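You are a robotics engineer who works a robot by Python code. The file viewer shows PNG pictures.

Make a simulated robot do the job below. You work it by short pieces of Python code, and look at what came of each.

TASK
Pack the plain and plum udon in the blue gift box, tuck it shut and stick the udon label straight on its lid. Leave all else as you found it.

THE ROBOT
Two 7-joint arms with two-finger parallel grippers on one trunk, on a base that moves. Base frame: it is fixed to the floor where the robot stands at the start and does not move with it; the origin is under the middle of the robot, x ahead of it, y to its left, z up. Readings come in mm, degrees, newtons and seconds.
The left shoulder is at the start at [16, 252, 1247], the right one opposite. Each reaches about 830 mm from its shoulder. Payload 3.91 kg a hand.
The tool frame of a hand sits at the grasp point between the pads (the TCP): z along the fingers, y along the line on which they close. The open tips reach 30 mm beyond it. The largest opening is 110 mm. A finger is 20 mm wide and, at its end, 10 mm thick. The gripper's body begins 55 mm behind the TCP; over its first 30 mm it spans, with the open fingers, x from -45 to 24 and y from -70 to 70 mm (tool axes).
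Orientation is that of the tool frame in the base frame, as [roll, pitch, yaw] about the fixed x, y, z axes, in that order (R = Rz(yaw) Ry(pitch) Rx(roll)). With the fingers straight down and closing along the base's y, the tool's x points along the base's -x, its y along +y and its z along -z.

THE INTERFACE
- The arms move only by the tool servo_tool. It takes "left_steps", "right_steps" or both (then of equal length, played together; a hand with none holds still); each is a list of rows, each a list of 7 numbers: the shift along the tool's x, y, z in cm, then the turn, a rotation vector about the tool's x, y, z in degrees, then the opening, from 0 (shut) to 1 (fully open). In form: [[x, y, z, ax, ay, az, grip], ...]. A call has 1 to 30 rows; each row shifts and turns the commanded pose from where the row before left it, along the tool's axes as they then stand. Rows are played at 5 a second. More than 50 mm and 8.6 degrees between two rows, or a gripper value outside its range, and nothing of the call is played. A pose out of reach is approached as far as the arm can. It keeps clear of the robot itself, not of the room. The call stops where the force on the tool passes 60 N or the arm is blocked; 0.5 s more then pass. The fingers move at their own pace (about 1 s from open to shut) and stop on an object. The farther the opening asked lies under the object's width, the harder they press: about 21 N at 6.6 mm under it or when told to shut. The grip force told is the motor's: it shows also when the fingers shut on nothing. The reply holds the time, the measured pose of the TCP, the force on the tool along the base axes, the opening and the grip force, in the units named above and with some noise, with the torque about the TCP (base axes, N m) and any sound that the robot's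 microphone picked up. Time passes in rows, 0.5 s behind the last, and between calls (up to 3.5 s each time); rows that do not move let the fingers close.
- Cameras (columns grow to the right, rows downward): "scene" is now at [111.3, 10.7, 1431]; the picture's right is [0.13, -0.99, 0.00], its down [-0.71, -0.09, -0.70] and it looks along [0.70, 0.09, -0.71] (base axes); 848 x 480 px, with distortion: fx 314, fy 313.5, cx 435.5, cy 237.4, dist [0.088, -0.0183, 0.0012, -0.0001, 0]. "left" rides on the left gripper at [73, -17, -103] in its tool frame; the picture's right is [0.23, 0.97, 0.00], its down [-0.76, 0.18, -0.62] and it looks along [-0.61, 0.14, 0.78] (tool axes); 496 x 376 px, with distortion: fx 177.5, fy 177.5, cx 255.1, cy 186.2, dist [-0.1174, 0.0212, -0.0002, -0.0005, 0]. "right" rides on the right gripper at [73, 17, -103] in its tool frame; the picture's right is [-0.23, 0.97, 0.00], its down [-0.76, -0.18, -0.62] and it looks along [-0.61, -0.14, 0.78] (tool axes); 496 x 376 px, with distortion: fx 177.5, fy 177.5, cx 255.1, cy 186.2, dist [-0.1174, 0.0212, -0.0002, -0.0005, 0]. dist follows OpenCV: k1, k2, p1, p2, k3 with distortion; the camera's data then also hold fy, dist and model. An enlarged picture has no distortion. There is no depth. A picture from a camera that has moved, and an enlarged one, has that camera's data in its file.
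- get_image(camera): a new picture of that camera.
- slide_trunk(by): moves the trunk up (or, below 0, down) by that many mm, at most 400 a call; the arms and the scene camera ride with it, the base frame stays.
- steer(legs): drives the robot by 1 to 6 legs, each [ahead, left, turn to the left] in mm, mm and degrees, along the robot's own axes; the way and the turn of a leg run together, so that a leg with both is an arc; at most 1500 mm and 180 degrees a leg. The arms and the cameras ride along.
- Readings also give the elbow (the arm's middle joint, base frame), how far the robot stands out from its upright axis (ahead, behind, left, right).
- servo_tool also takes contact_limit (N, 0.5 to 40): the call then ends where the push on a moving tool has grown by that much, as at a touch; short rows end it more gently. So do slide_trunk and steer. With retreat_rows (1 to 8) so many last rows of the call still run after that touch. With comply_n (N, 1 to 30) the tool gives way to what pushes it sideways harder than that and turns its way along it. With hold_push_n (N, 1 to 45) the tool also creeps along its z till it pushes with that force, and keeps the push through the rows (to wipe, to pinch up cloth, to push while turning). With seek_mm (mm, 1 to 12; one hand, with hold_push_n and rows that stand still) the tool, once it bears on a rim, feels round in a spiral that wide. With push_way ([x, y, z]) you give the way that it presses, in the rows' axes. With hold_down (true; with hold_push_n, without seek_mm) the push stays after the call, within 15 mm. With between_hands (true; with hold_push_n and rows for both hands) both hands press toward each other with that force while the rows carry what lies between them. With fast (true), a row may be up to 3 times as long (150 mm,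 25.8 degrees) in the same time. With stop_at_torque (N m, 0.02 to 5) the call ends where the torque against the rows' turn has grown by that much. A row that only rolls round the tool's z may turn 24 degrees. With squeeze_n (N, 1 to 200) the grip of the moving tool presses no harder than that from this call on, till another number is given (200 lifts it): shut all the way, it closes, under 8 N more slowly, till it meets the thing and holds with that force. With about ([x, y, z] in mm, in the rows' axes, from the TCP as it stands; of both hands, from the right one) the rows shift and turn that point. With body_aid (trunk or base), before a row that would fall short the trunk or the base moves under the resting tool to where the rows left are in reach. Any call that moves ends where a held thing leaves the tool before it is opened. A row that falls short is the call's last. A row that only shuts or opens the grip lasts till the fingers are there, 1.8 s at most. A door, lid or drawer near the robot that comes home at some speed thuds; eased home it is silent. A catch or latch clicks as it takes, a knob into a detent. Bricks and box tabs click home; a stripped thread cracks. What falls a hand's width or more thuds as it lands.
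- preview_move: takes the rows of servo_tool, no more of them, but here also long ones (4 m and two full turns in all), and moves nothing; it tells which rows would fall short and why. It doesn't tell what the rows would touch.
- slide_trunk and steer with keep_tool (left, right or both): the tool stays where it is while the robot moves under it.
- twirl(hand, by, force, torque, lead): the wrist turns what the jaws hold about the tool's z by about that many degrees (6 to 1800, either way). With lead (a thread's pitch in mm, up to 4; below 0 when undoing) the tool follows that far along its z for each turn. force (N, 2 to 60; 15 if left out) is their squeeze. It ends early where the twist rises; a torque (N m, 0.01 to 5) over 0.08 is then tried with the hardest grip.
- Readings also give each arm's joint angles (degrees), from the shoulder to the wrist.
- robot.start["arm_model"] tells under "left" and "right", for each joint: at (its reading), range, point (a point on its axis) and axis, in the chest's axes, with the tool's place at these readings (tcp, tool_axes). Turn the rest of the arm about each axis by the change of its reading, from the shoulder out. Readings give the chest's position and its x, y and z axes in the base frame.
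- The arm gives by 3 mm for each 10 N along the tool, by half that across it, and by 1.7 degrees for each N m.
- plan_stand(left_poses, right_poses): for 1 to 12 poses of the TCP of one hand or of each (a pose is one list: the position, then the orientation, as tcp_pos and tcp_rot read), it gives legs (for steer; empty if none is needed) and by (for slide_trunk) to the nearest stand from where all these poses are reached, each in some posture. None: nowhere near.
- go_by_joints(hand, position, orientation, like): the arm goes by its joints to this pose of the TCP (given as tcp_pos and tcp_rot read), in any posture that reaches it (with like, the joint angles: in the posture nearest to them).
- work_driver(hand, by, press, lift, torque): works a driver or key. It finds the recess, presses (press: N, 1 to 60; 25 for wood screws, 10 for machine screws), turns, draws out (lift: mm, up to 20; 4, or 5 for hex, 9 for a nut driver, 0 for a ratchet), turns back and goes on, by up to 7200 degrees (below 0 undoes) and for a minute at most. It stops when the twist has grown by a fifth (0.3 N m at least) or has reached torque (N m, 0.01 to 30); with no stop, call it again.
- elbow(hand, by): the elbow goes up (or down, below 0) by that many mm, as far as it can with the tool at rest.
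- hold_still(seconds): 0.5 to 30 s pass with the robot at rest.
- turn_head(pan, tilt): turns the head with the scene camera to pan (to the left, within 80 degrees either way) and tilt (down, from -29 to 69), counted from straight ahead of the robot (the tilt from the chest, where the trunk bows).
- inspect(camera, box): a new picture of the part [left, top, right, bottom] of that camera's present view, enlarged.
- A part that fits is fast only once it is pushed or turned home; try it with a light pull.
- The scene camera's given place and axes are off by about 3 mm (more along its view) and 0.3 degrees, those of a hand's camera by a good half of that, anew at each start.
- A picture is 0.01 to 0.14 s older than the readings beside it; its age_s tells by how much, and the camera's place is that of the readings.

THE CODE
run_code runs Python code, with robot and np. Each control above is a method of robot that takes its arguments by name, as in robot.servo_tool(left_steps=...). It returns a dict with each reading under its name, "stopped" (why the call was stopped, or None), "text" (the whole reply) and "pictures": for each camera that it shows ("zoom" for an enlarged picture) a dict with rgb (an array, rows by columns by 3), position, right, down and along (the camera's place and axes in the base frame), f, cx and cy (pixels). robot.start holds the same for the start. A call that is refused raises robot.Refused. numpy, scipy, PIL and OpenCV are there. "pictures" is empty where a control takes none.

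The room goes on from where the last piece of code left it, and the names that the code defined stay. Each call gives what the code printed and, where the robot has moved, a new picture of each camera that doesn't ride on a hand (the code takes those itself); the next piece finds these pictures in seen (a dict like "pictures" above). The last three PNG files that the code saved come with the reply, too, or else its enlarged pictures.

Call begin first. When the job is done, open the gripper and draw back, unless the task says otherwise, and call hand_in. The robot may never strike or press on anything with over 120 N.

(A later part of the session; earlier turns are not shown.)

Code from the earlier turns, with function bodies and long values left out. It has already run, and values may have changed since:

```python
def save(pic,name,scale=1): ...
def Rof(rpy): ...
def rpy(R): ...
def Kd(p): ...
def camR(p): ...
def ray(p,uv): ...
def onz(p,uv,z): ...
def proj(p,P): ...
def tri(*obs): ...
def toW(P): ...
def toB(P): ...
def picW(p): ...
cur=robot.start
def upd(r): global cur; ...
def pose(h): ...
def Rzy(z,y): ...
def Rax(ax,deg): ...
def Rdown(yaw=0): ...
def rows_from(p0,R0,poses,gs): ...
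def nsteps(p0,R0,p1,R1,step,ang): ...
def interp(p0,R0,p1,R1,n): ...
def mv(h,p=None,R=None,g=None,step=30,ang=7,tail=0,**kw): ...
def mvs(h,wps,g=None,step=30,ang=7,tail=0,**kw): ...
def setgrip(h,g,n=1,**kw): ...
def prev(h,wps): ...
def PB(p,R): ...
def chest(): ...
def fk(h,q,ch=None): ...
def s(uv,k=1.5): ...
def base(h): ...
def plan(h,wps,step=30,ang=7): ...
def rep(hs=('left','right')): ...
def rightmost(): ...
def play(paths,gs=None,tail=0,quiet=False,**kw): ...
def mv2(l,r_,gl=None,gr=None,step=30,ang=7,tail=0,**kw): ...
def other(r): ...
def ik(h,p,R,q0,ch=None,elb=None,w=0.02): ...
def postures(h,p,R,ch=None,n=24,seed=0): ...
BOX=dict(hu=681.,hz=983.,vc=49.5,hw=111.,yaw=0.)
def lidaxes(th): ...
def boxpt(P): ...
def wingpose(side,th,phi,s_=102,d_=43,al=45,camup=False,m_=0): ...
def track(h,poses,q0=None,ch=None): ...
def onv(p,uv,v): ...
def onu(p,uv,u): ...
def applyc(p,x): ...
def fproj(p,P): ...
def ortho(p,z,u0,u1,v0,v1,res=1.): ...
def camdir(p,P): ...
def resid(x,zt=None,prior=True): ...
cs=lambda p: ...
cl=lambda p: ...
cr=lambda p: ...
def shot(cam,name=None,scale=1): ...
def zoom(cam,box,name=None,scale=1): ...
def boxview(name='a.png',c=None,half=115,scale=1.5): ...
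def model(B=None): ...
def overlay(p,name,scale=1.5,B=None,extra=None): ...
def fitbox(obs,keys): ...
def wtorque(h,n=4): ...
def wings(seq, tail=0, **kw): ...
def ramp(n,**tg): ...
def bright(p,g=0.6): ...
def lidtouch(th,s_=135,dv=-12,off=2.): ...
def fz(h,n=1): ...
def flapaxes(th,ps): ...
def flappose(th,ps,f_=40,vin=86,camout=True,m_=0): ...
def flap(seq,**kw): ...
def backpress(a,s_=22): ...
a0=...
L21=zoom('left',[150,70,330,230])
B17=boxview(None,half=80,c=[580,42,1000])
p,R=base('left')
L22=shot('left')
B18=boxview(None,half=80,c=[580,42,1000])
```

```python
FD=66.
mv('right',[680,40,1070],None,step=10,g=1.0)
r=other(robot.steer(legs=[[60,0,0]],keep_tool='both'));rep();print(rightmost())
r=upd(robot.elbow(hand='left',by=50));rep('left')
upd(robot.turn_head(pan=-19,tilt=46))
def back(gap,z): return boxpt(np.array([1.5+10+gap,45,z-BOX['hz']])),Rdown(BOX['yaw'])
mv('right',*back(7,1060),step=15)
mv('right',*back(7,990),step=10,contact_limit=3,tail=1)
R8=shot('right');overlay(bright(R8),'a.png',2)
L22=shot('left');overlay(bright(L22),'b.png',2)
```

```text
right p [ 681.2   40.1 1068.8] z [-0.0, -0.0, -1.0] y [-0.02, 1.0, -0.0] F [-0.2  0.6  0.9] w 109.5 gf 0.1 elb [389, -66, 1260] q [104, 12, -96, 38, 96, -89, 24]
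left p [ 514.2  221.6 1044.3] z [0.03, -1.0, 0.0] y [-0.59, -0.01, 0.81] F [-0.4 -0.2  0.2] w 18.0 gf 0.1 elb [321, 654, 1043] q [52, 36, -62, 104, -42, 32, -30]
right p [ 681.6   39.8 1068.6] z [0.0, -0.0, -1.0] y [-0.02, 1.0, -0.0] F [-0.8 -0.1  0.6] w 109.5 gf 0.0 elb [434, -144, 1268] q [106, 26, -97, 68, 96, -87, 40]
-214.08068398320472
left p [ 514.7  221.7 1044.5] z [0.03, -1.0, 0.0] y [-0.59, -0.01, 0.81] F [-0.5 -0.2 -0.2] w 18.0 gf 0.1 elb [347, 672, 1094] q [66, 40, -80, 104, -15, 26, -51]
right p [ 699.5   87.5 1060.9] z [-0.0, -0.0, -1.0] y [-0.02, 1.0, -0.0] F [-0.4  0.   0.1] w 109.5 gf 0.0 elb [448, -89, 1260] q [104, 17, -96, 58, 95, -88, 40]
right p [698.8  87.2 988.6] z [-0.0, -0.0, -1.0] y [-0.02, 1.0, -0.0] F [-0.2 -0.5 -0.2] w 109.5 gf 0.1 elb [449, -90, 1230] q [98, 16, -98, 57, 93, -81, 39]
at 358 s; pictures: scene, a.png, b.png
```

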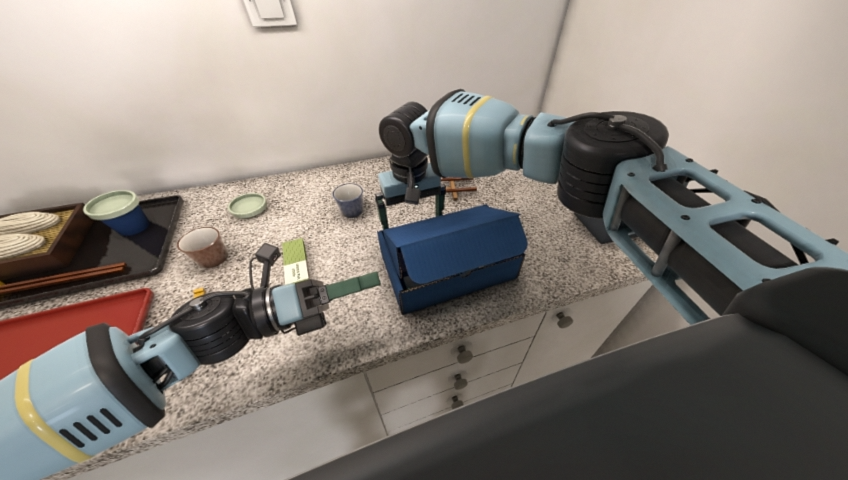

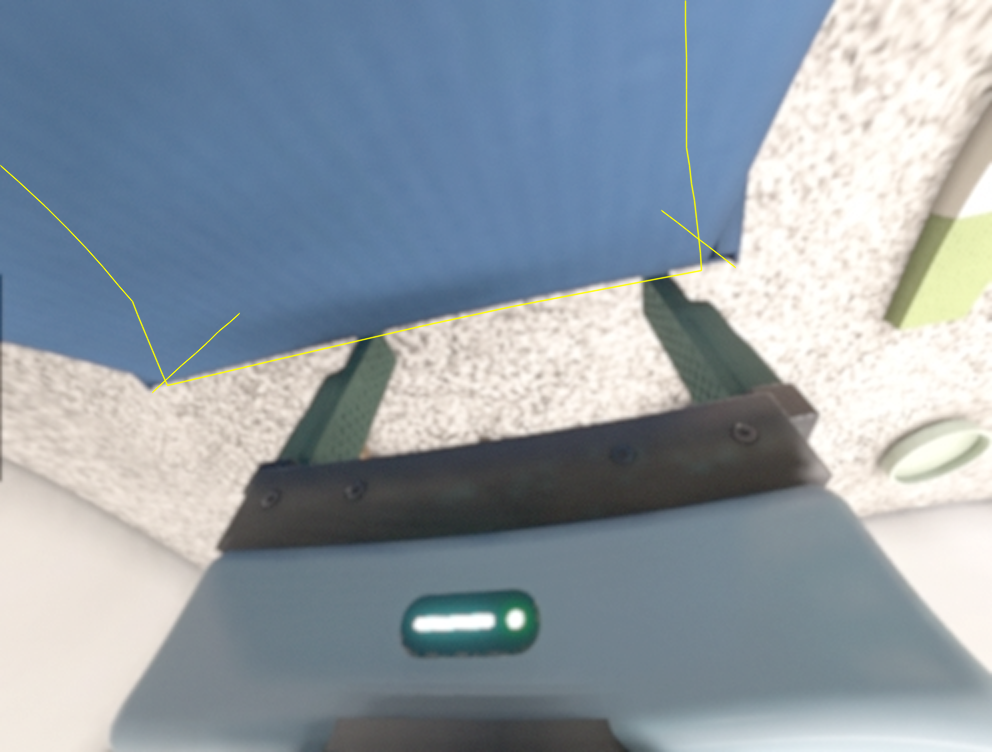

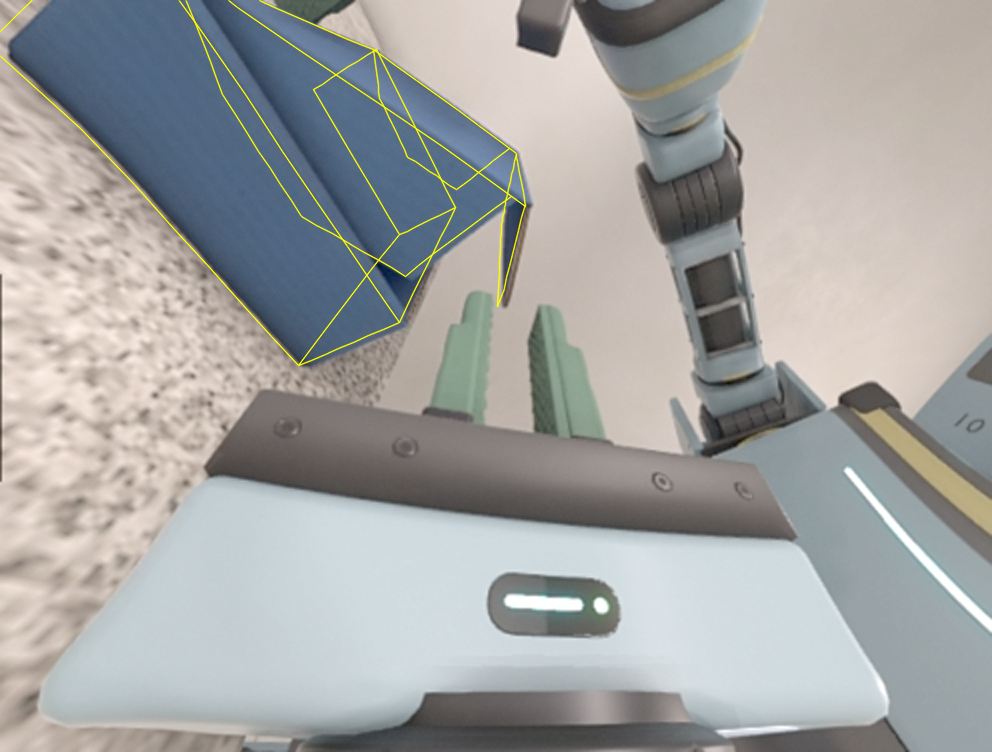

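```python
mv('right',*back(0,990),step=2,tail=2)
FP=dict(f_=32,vin=84,camout=False,m_=-11.5)
BOX.update(th=32.,ps=66.)
setgrip('left',0.0,n=2,squeeze_n=20)
mv('left',*flappose(32,62,f_=32,vin=150,camout=False,m_=-17),step=10)
mv('left',*flappose(32,62,f_=32,vin=84,camout=False,m_=-17),step=12,contact_limit=3)
mv('left',*flappose(32,66,**FP),step=3)
for ps in(78,90,100):
    r=flap(ramp(4,ps=ps),quiet=True);F=fz('left');print(ps,r['stopped'],F,toW(cur['right_mean force']))
    if r['stopped'] or np.abs(F).max()>14:break
rep()
L22=shot('left');overlay(bright(L22),'a.png',2)
B18=boxview(None,half=80,c=[580,42,1000]);overlay(bright(B18),'c.png',1.5)
```

```text
right p [692.   86.5 990.9] z [-0.0, -0.0, -1.0] y [-0.02, 1.0, -0.0] Fm [-0.1  0.1  0.3] w 109.5 gf 0.0 elb [445, -98, 1229] q [98, 17, -98, 60, 92, -81, 41]
left p [ 513.3  220.8 1044.2] z [0.03, -1.0, 0.0] y [-0.59, -0.01, 0.81] Fm [-0.1  0.3 -0.1] w 0.0 gf 15.9 elb [347, 672, 1094] q [65, 40, -80, 104, -16, 26, -51]
left p [ 511.   215.9 1064.5] z [0.03, -1.0, 0.0] y [-0.5, -0.01, 0.87] F [-0.1 -0.3  0.2] w 0.0 gf 16.8 elb [356, 675, 1110] q [69, 40, -82, 107, -13, 24, -44]
left p [ 512.1  152.5 1063.7] z [0.03, -1.0, 0.0] y [-0.5, -0.01, 0.87] F [-0.3 -0.2 -0.4] w 0.0 gf 16.3 elb [385, 620, 1098] q [71, 30, -84, 102, -15, 18, -43]
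left p [ 514.5  151.8 1059.2] z [0.03, -1.0, -0.0] y [-0.56, -0.02, 0.83] F [-1.1  2.1  1.3] w 0.0 gf 16.1 elb [380, 624, 1094] q [70, 30, -83, 101, -17, 19, -46]
78 None [-1.6  0.5  0.7] [ 0.9  0.1 -0.1]
90 None [-2.5 -1.   0.5] [1.8 0.1 0.2]
100 None [-3.8 -0.3  0.3] [ 2.7  0.2 -0.1]
left p [ 522.7  152.4 1042. ] z [0.02, -1.0, 0.0] y [-0.93, -0.02, 0.37] Fm [-3.8 -0.3  0.3] w 0.0 gf 16.8 elb [364, 611, 1061] q [62, 28, -75, 97, -32, 24, -70]
right p [691.7  87.4 990.1] z [0.01, 0.0, -1.0] y [-0.02, 1.0, -0.0] Fm [ 2.7  0.2 -0.1] w 109.9 gf 0.1 elb [445, -98, 1229] q [98, 17, -98, 60, 92, -81, 41]
at 370 s; pictures: scene, a.png, c.png
```

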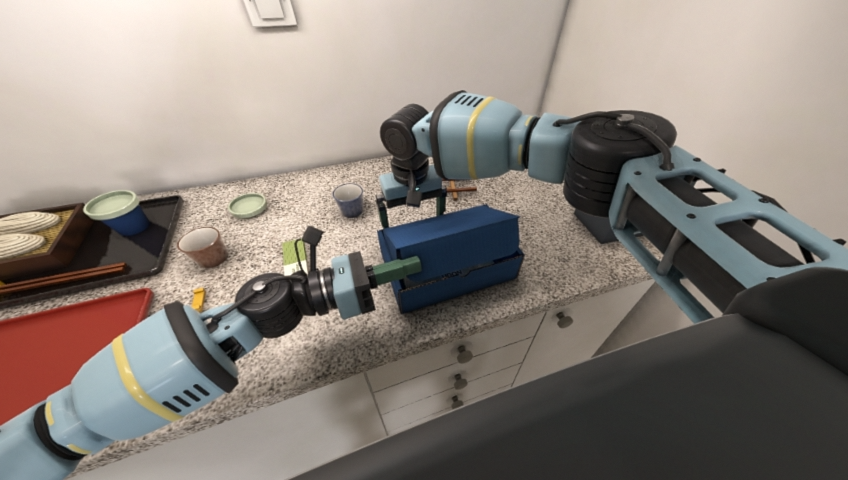

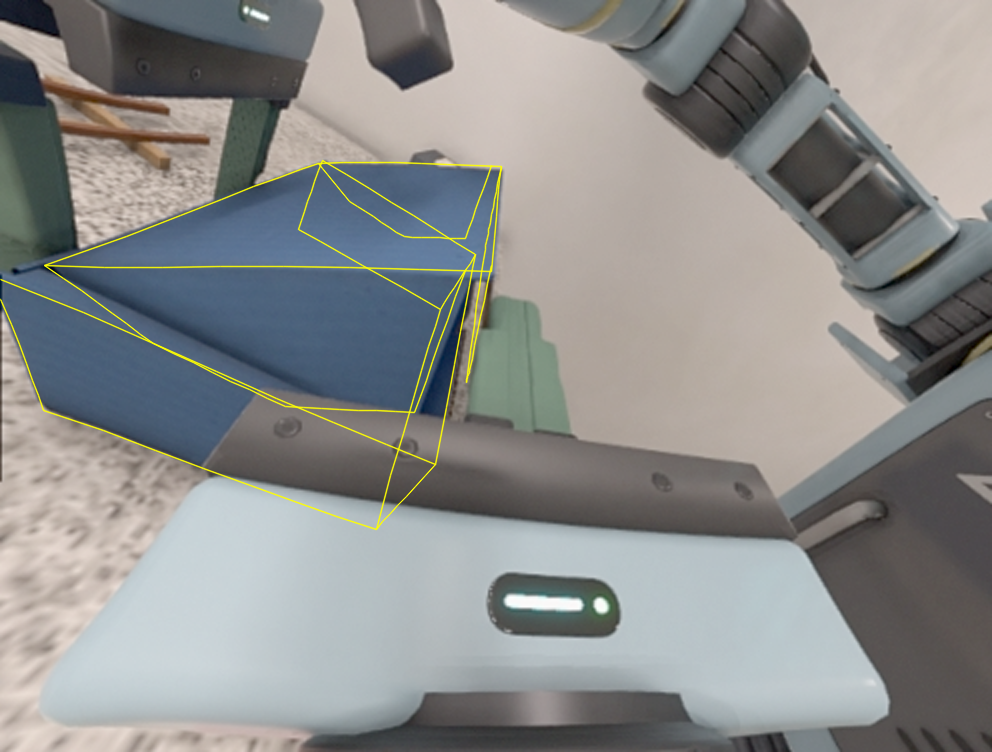

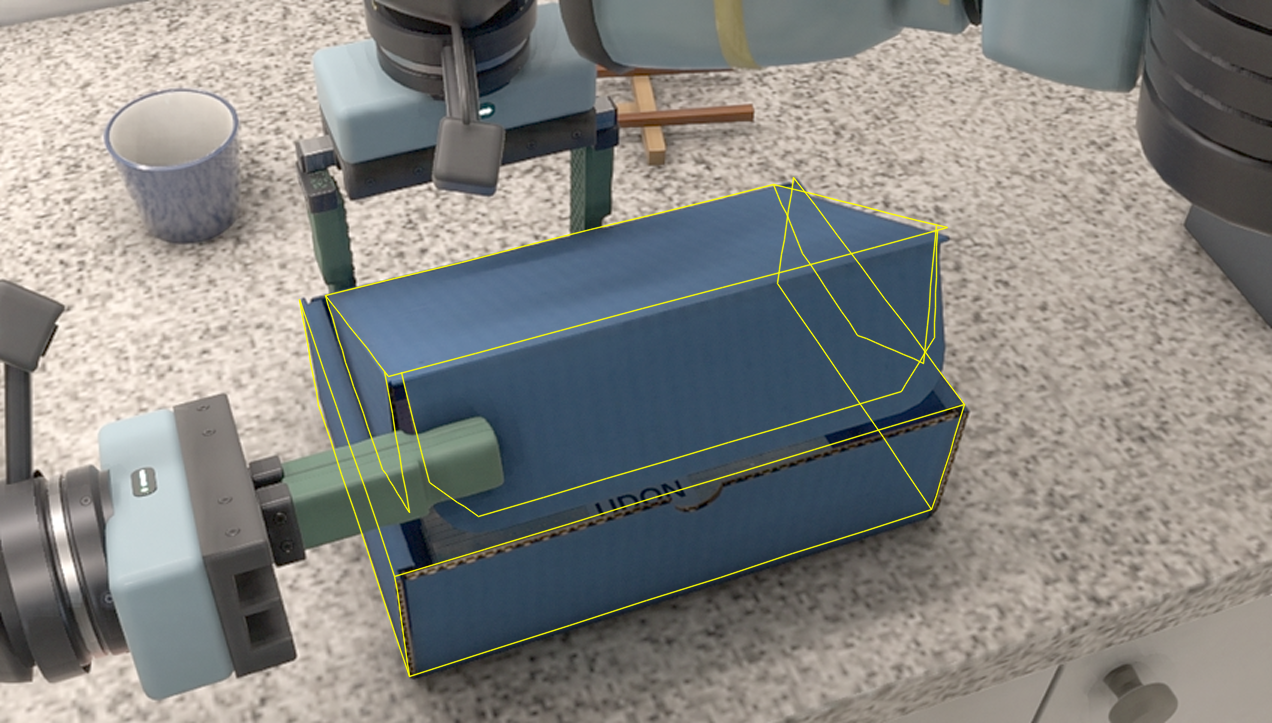

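```python
r=flap(ramp(4,ps=113,th=31),quiet=True);F=fz('left');print(r['stopped'],F,toW(cur['right_mean force']))
r=flap(ramp(3,ps=114,th=28.5),quiet=True);F=fz('left');print(r['stopped'],F,toW(cur['right_mean force']))
L22=zoom('left',[140,70,320,230]);save(bright(L22),'a.png',2)
B18=boxview(None,half=70,c=[560,42,1000]);save(bright(B18),'c.png',1.5)
overlay(bright(B18),'b.png',1.5,B=dict(BOX,th=26.8,ps=110,hu=681.5))
```

```text
None [-4.6  1.   1.1] [ 3.4  0.1 -0.6]
None [-3.6  0.8  1.5] [ 3.3  0.  -0.4]
at 374 s; pictures: scene, a.png, c.png, b.png
```

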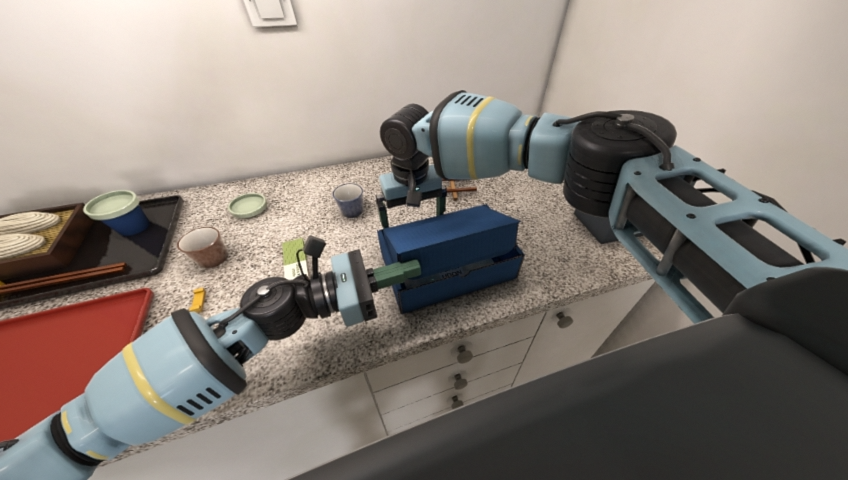

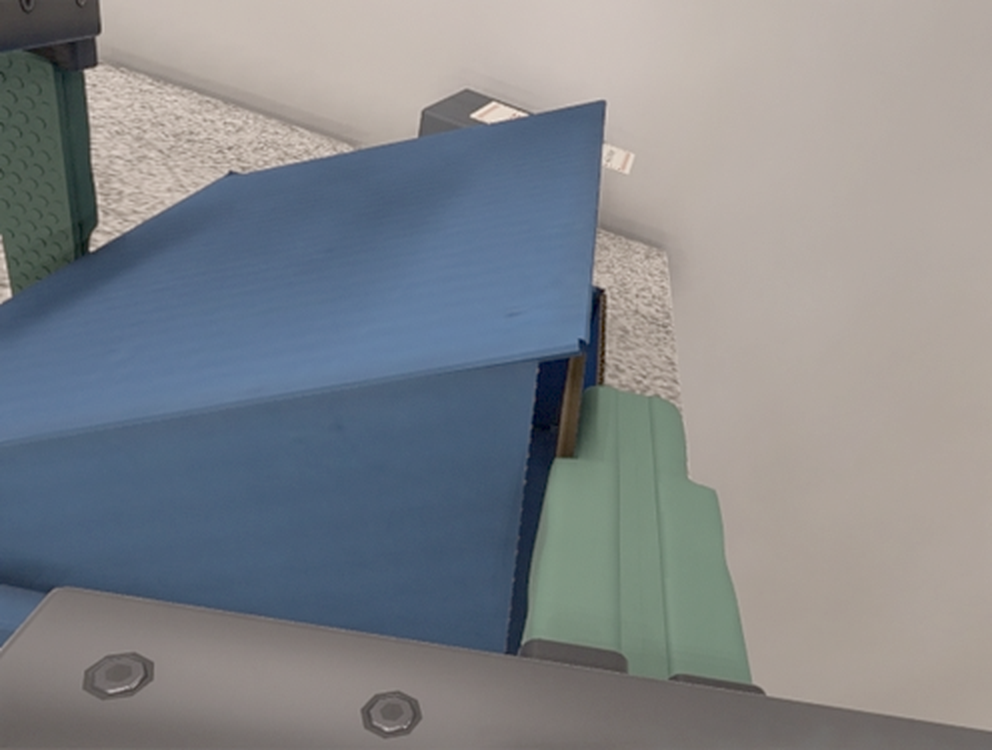

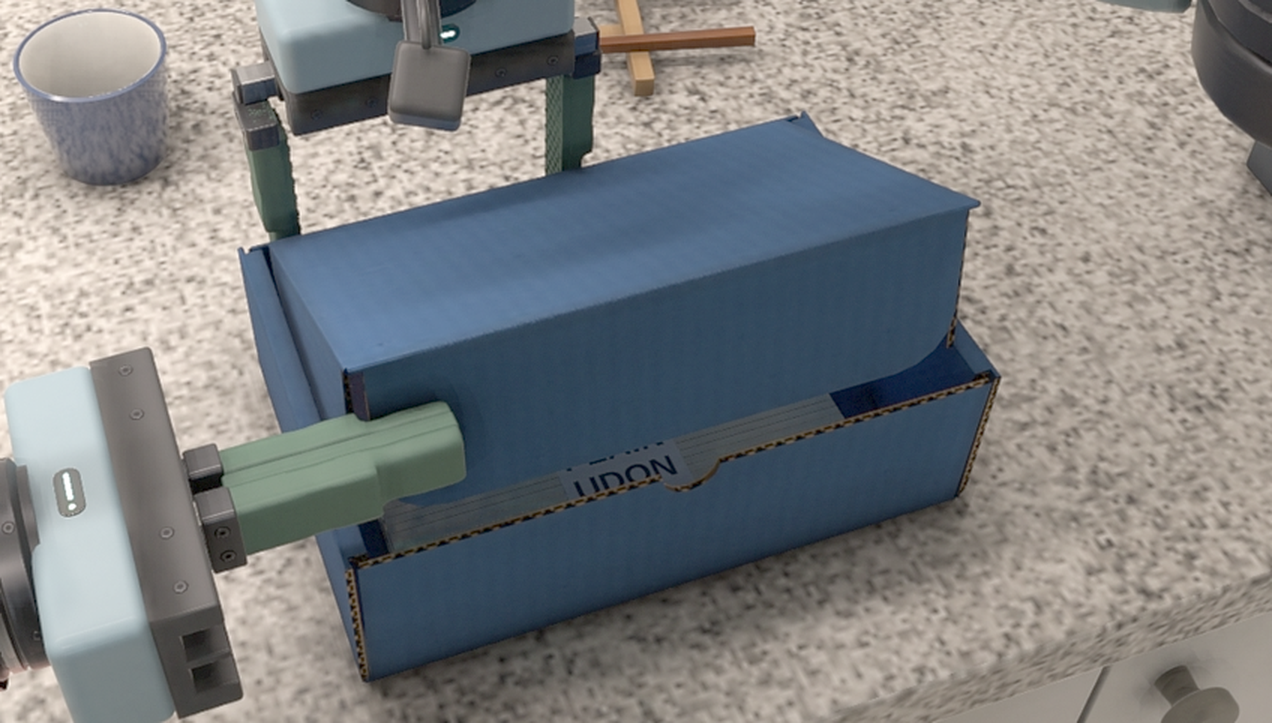

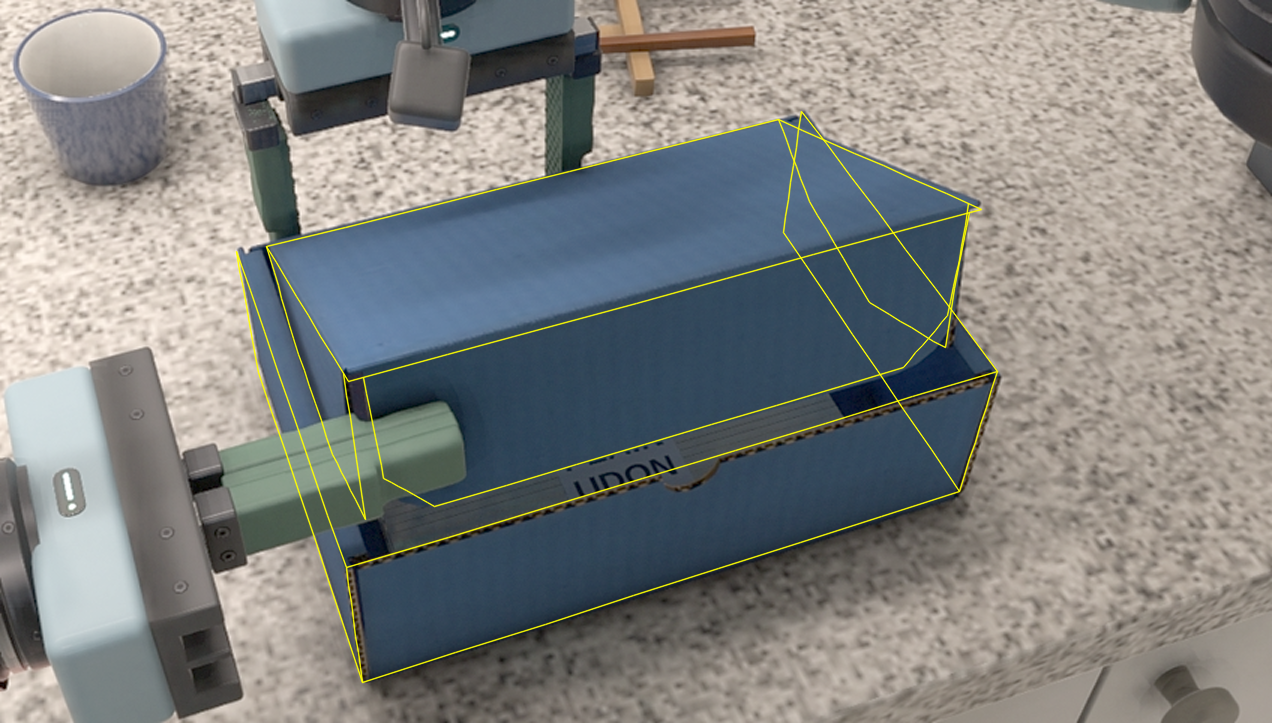

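```python
for t,ps in((25,114),(22,113),(19,111)):
    r=flap(ramp(3,ps=ps,th=t),quiet=True,contact_limit=6);F=fz('left');print(t,r['stopped'],F,toW(cur['right_mean force']))
    if r['stopped'] or F[2]>5:break
L22=zoom('left',[140,70,320,230]);save(bright(L22),'a.png',2)
B18=boxview(None,half=70,c=[560,42,1000]);save(bright(B18),'c.png',1.5)
```

```text
25 None [-3.3  0.9  0.5] [ 3.2 -0.5 -0.6]
22 None [-3.4  0.4  1.2] [ 3.   0.1 -0.4]
19 None [-2.2 -0.1  0.3] [ 3.4 -0.  -0.1]
at 378 s; pictures: scene, a.png, c.png
```

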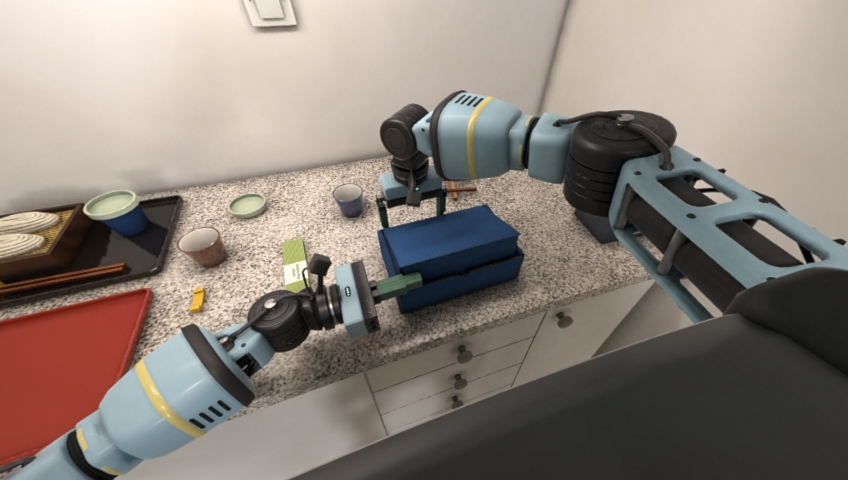

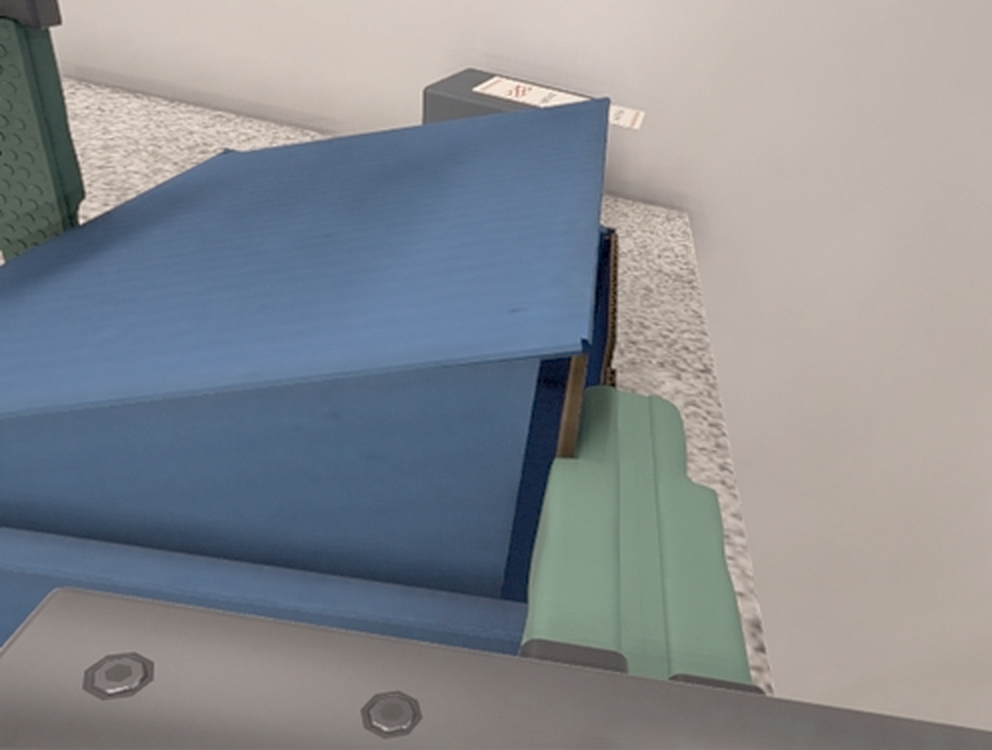

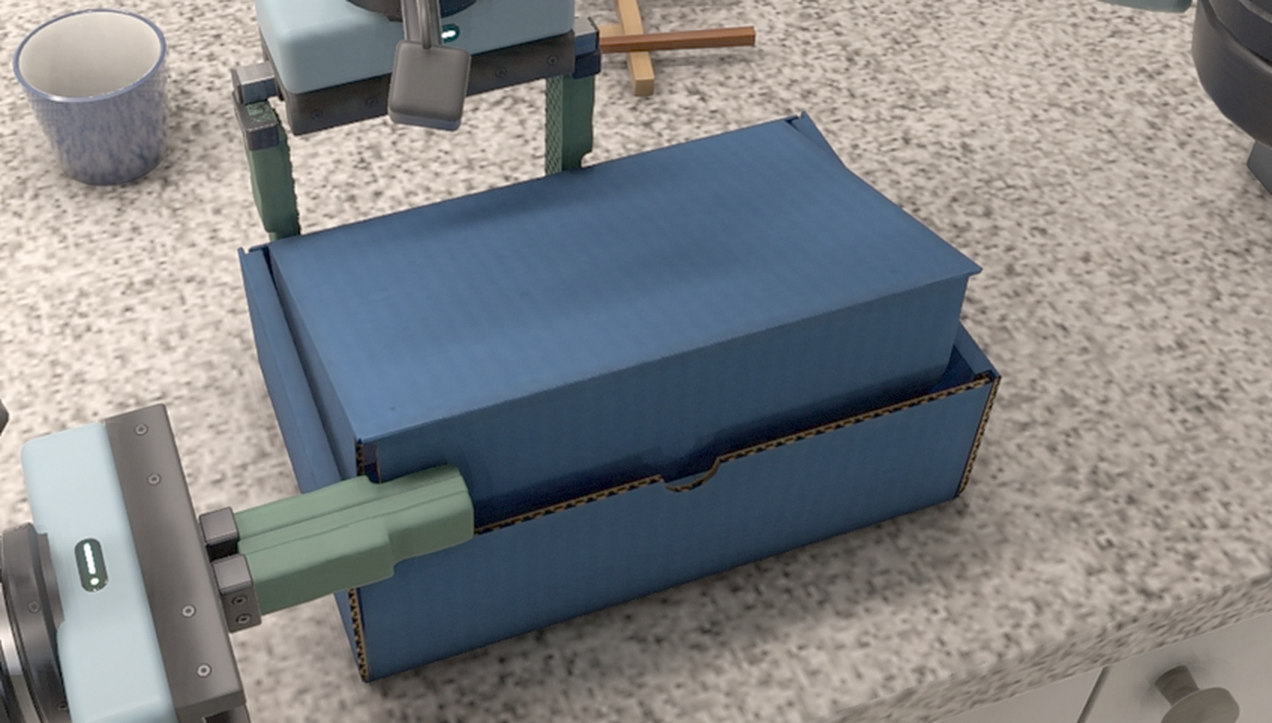

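```python
p,R=base('left')
mv('left',p+[-10,0,1],R,step=2,tail=2);rep('right')
mv('left',p+[-15,75,10],R,step=15)
p,R=base('right')
mv('right',p+[4,0,0],R,step=4)
mv('right',p+[4,0,100],R,step=20)
mv('right',*lidtouch(27,s_=143,dv=0),step=20,g=0.8,tail=1)
L22=shot('left');overlay(bright(L22),'a.png',2,B=dict(BOX,th=18,ps=103))
B18=boxview(None,half=70,c=[560,42,1000]);save(bright(B18),'c.png',1.5)
```

```text
left p [ 511.5  150.9 1003.7] z [0.03, -1.0, -0.0] y [-1.0, -0.03, -0.04] Fm [ 0.4 -0.1 -0.1] w 0.0 gf 16.0 elb [341, 599, 1030] q [54, 26, -71, 95, -40, 26, -94]
right p [691.5  87.5 990.2] z [0.0, -0.0, -1.0] y [-0.03, 1.0, -0.0] Fm [1.  0.1 0. ] w 110.1 gf 0.1 elb [447, -96, 1230] q [98, 18, -98, 60, 92, -81, 41]
left p [ 505.6  226.7 1012.4] z [0.03, -1.0, -0.0] y [-1.0, -0.03, -0.03] F [-0.4 -0.4 -0.2] w 0.0 gf 16.6 elb [313, 661, 1038] q [51, 37, -65, 102, -37, 32, -94]
right p [697.8  88.4 991.2] z [-0.0, -0.0, -1.0] y [-0.03, 1.0, -0.0] F [ 0.3  0.2 -0.3] w 109.6 gf 0.0 elb [447, -89, 1226] q [98, 17, -98, 58, 92, -81, 40]
right p [ 696.3   87.6 1089.6] z [0.0, -0.0, -1.0] y [-0.03, 1.0, -0.0] F [-0.3  0.  -0.6] w 109.6 gf 0.1 elb [447, -95, 1277] q [107, 18, -95, 60, 96, -90, 40]
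right p [ 562.4   37.6 1081.4] z [-0.0, 0.0, -1.0] y [-0.03, 1.0, 0.0] F [ 0.2 -0.2 -0.1] w 87.9 gf 0.2 elb [392, -220, 1283] q [109, 41, -96, 103, 96, -87, 60]
at 386 s; pictures: scene, a.png, c.png
```

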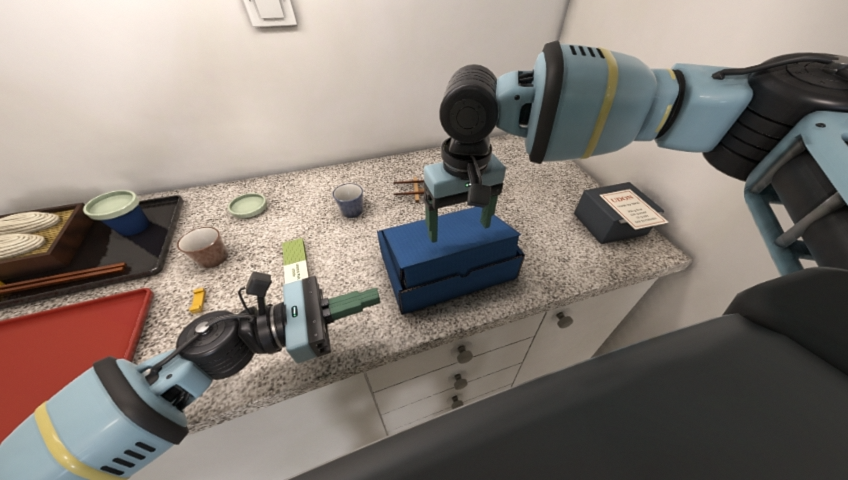

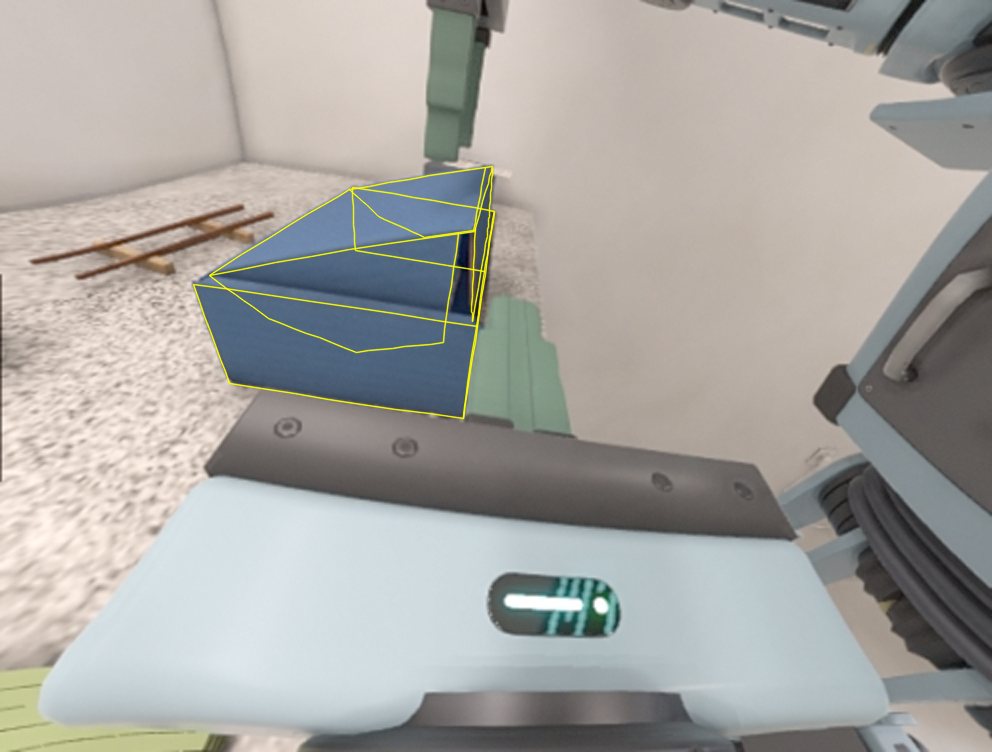

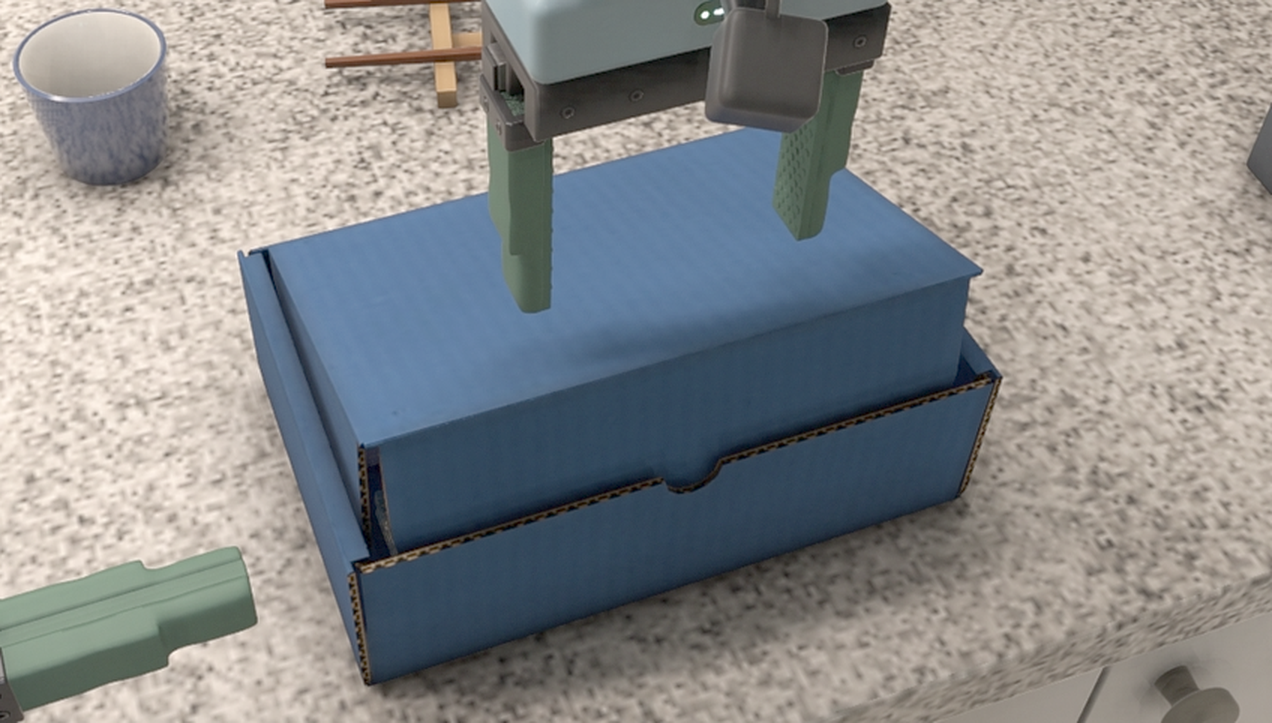

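```python
t0=27
for t in(17,11,6,3,1,-0.5):
    r=mvs('right',[lidtouch(x,s_=143,dv=0) for x in np.linspace(t0,t,5)[1:]],quiet=True,contact_limit=10);t0=t
    snd={k:v for k,v in r.items() if 'sound' in k or 'heard' in k}
    F=fz('right');print(t,r['stopped'],pose('right')[0],F,snd,[l for l in r['text'].split('\n') if 'click' in l or 'sound' in l])
    if r['stopped'] or F[2]>10:break
L22=zoom('left',[70,50,290,220]);save(bright(L22),'a.png',2)
B18=boxview(None,half=70,c=[560,42,1000]);save(bright(B18),'c.png',1.5)
```

```text
17 None [ 553.6   38.  1059. ] [1.1 0.6 1.3] {} []
11 None [ 549.7   38.7 1043.8] [0.8 0.  0.4] {} []
6 None [ 546.    38.8 1030.6] [-0.5  0.2  1.4] {} []
3 None [ 546.5   37.4 1023.8] [-0.1 -0.2  1.6] {} []
1 None [ 545.9   38.9 1019.9] [ 0.2 -0.5  1.8] {} []
-0.5 None [ 544.8   37.7 1015.2] [ 0.6 -0.2  1.4] {} []
at 398 s; pictures: scene, a.png, c.png
```

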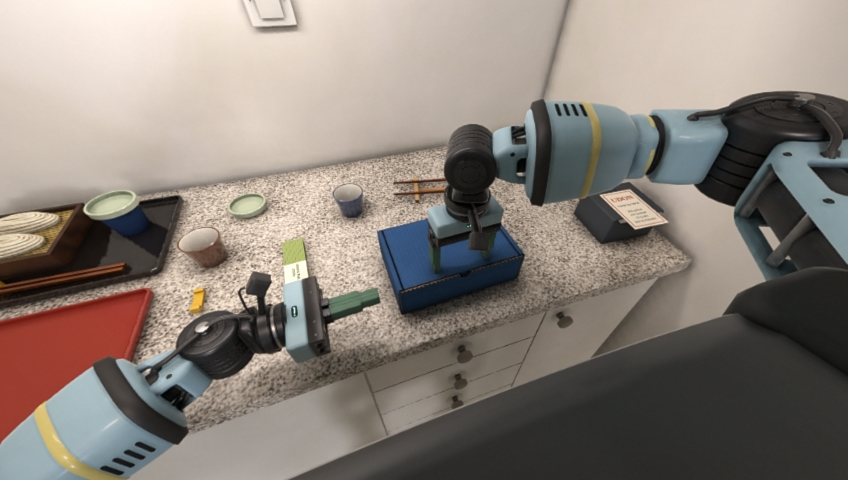

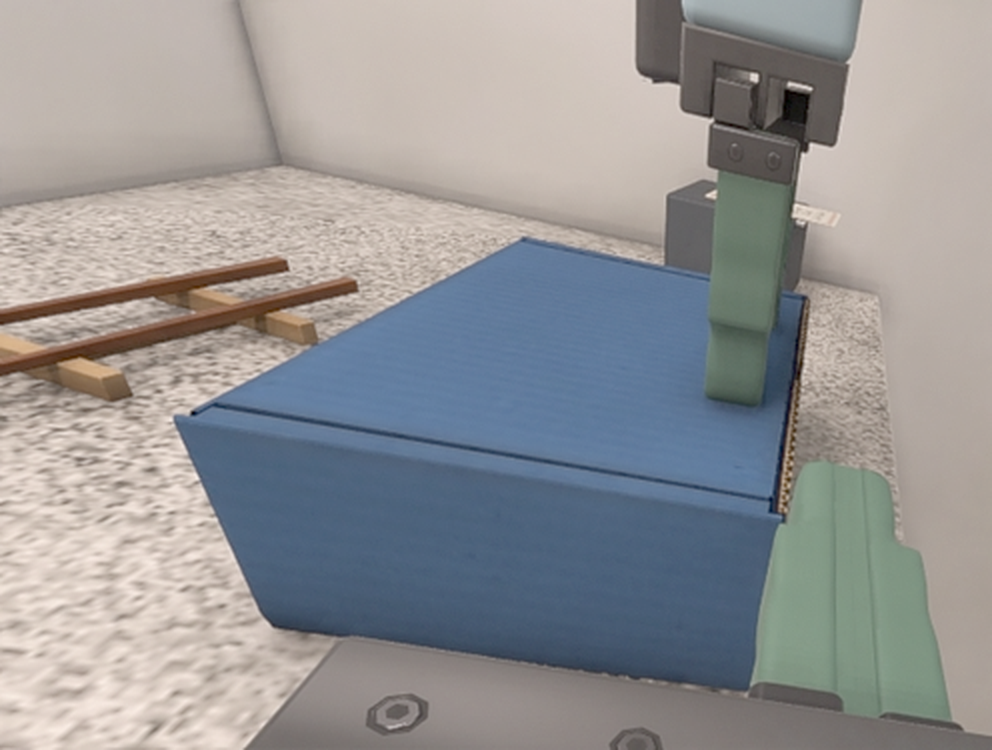

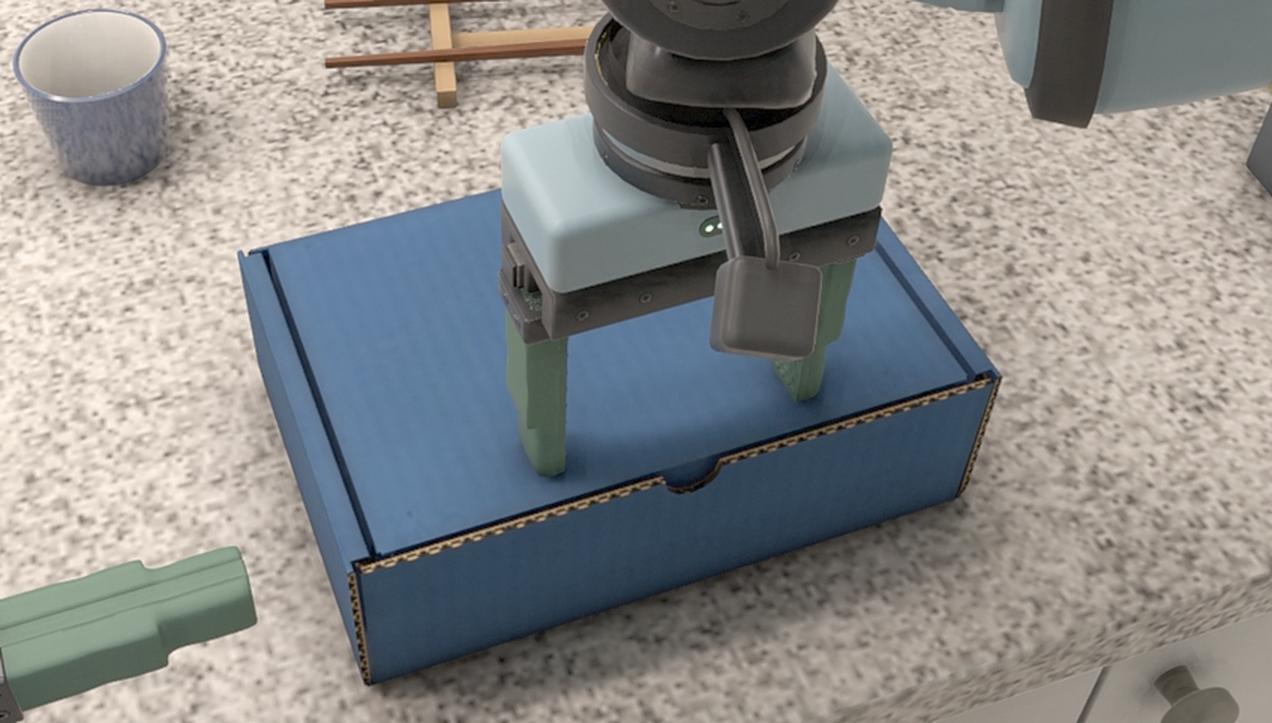

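```python
p,R=base('right')
for i in range(1,8):
    r=mv('right',p+[0,0,-i],R,step=0.5,quiet=True,tail=2)
    F=toW(r['right_mean force']);print(i,r['stopped'],pose('right')[0],F,[k for k in r if k not in robot.start and 'mean' not in k and 'allow' not in k])
    if r['stopped'] or F[2]>9:break
L23=zoom('left',[70,50,290,220]);save(bright(L23),'a.png',2)
r=mv('right',p+[0,0,40],R,step=4,tail=2)
upd(robot.hold_still(seconds=3))
L24=zoom('left',[70,50,290,220]);save(bright(L24),'b.png',2)
B18=boxview(None,half=70,c=[560,42,1000]);save(bright(B18),'c.png',1.5)
```

```text
1 None [ 547.    39.9 1016.5] [-0.1 -0.1  1.2] []
2 None [ 545.7   37.8 1013.8] [0.2 0.5 1.9] []
3 None [ 544.8   36.8 1012.2] [0.2 0.1 2.2] []
4 None [ 544.8   36.8 1011.8] [0.1 0.4 1.6] []
5 None [ 544.7   36.8 1011.7] [ 0.1 -0.4  5.2] []
6 None [ 544.7   36.8 1011.7] [-0.9 -0.7  7.2] []
7 None [ 545.6   38.7 1011.2] [-1.  -1.5  9.2] []
right p [ 545.9   36.7 1054.3] z [0.0, 0.0, -1.0] y [-0.03, 1.0, 0.0] Fm [ 0.   0.2 -0.3] w 87.9 gf 0.1 elb [386, -225, 1269] q [106, 42, -98, 107, 93, -85, 63]
at 410 s; pictures: scene, a.png, b.png, c.png
```

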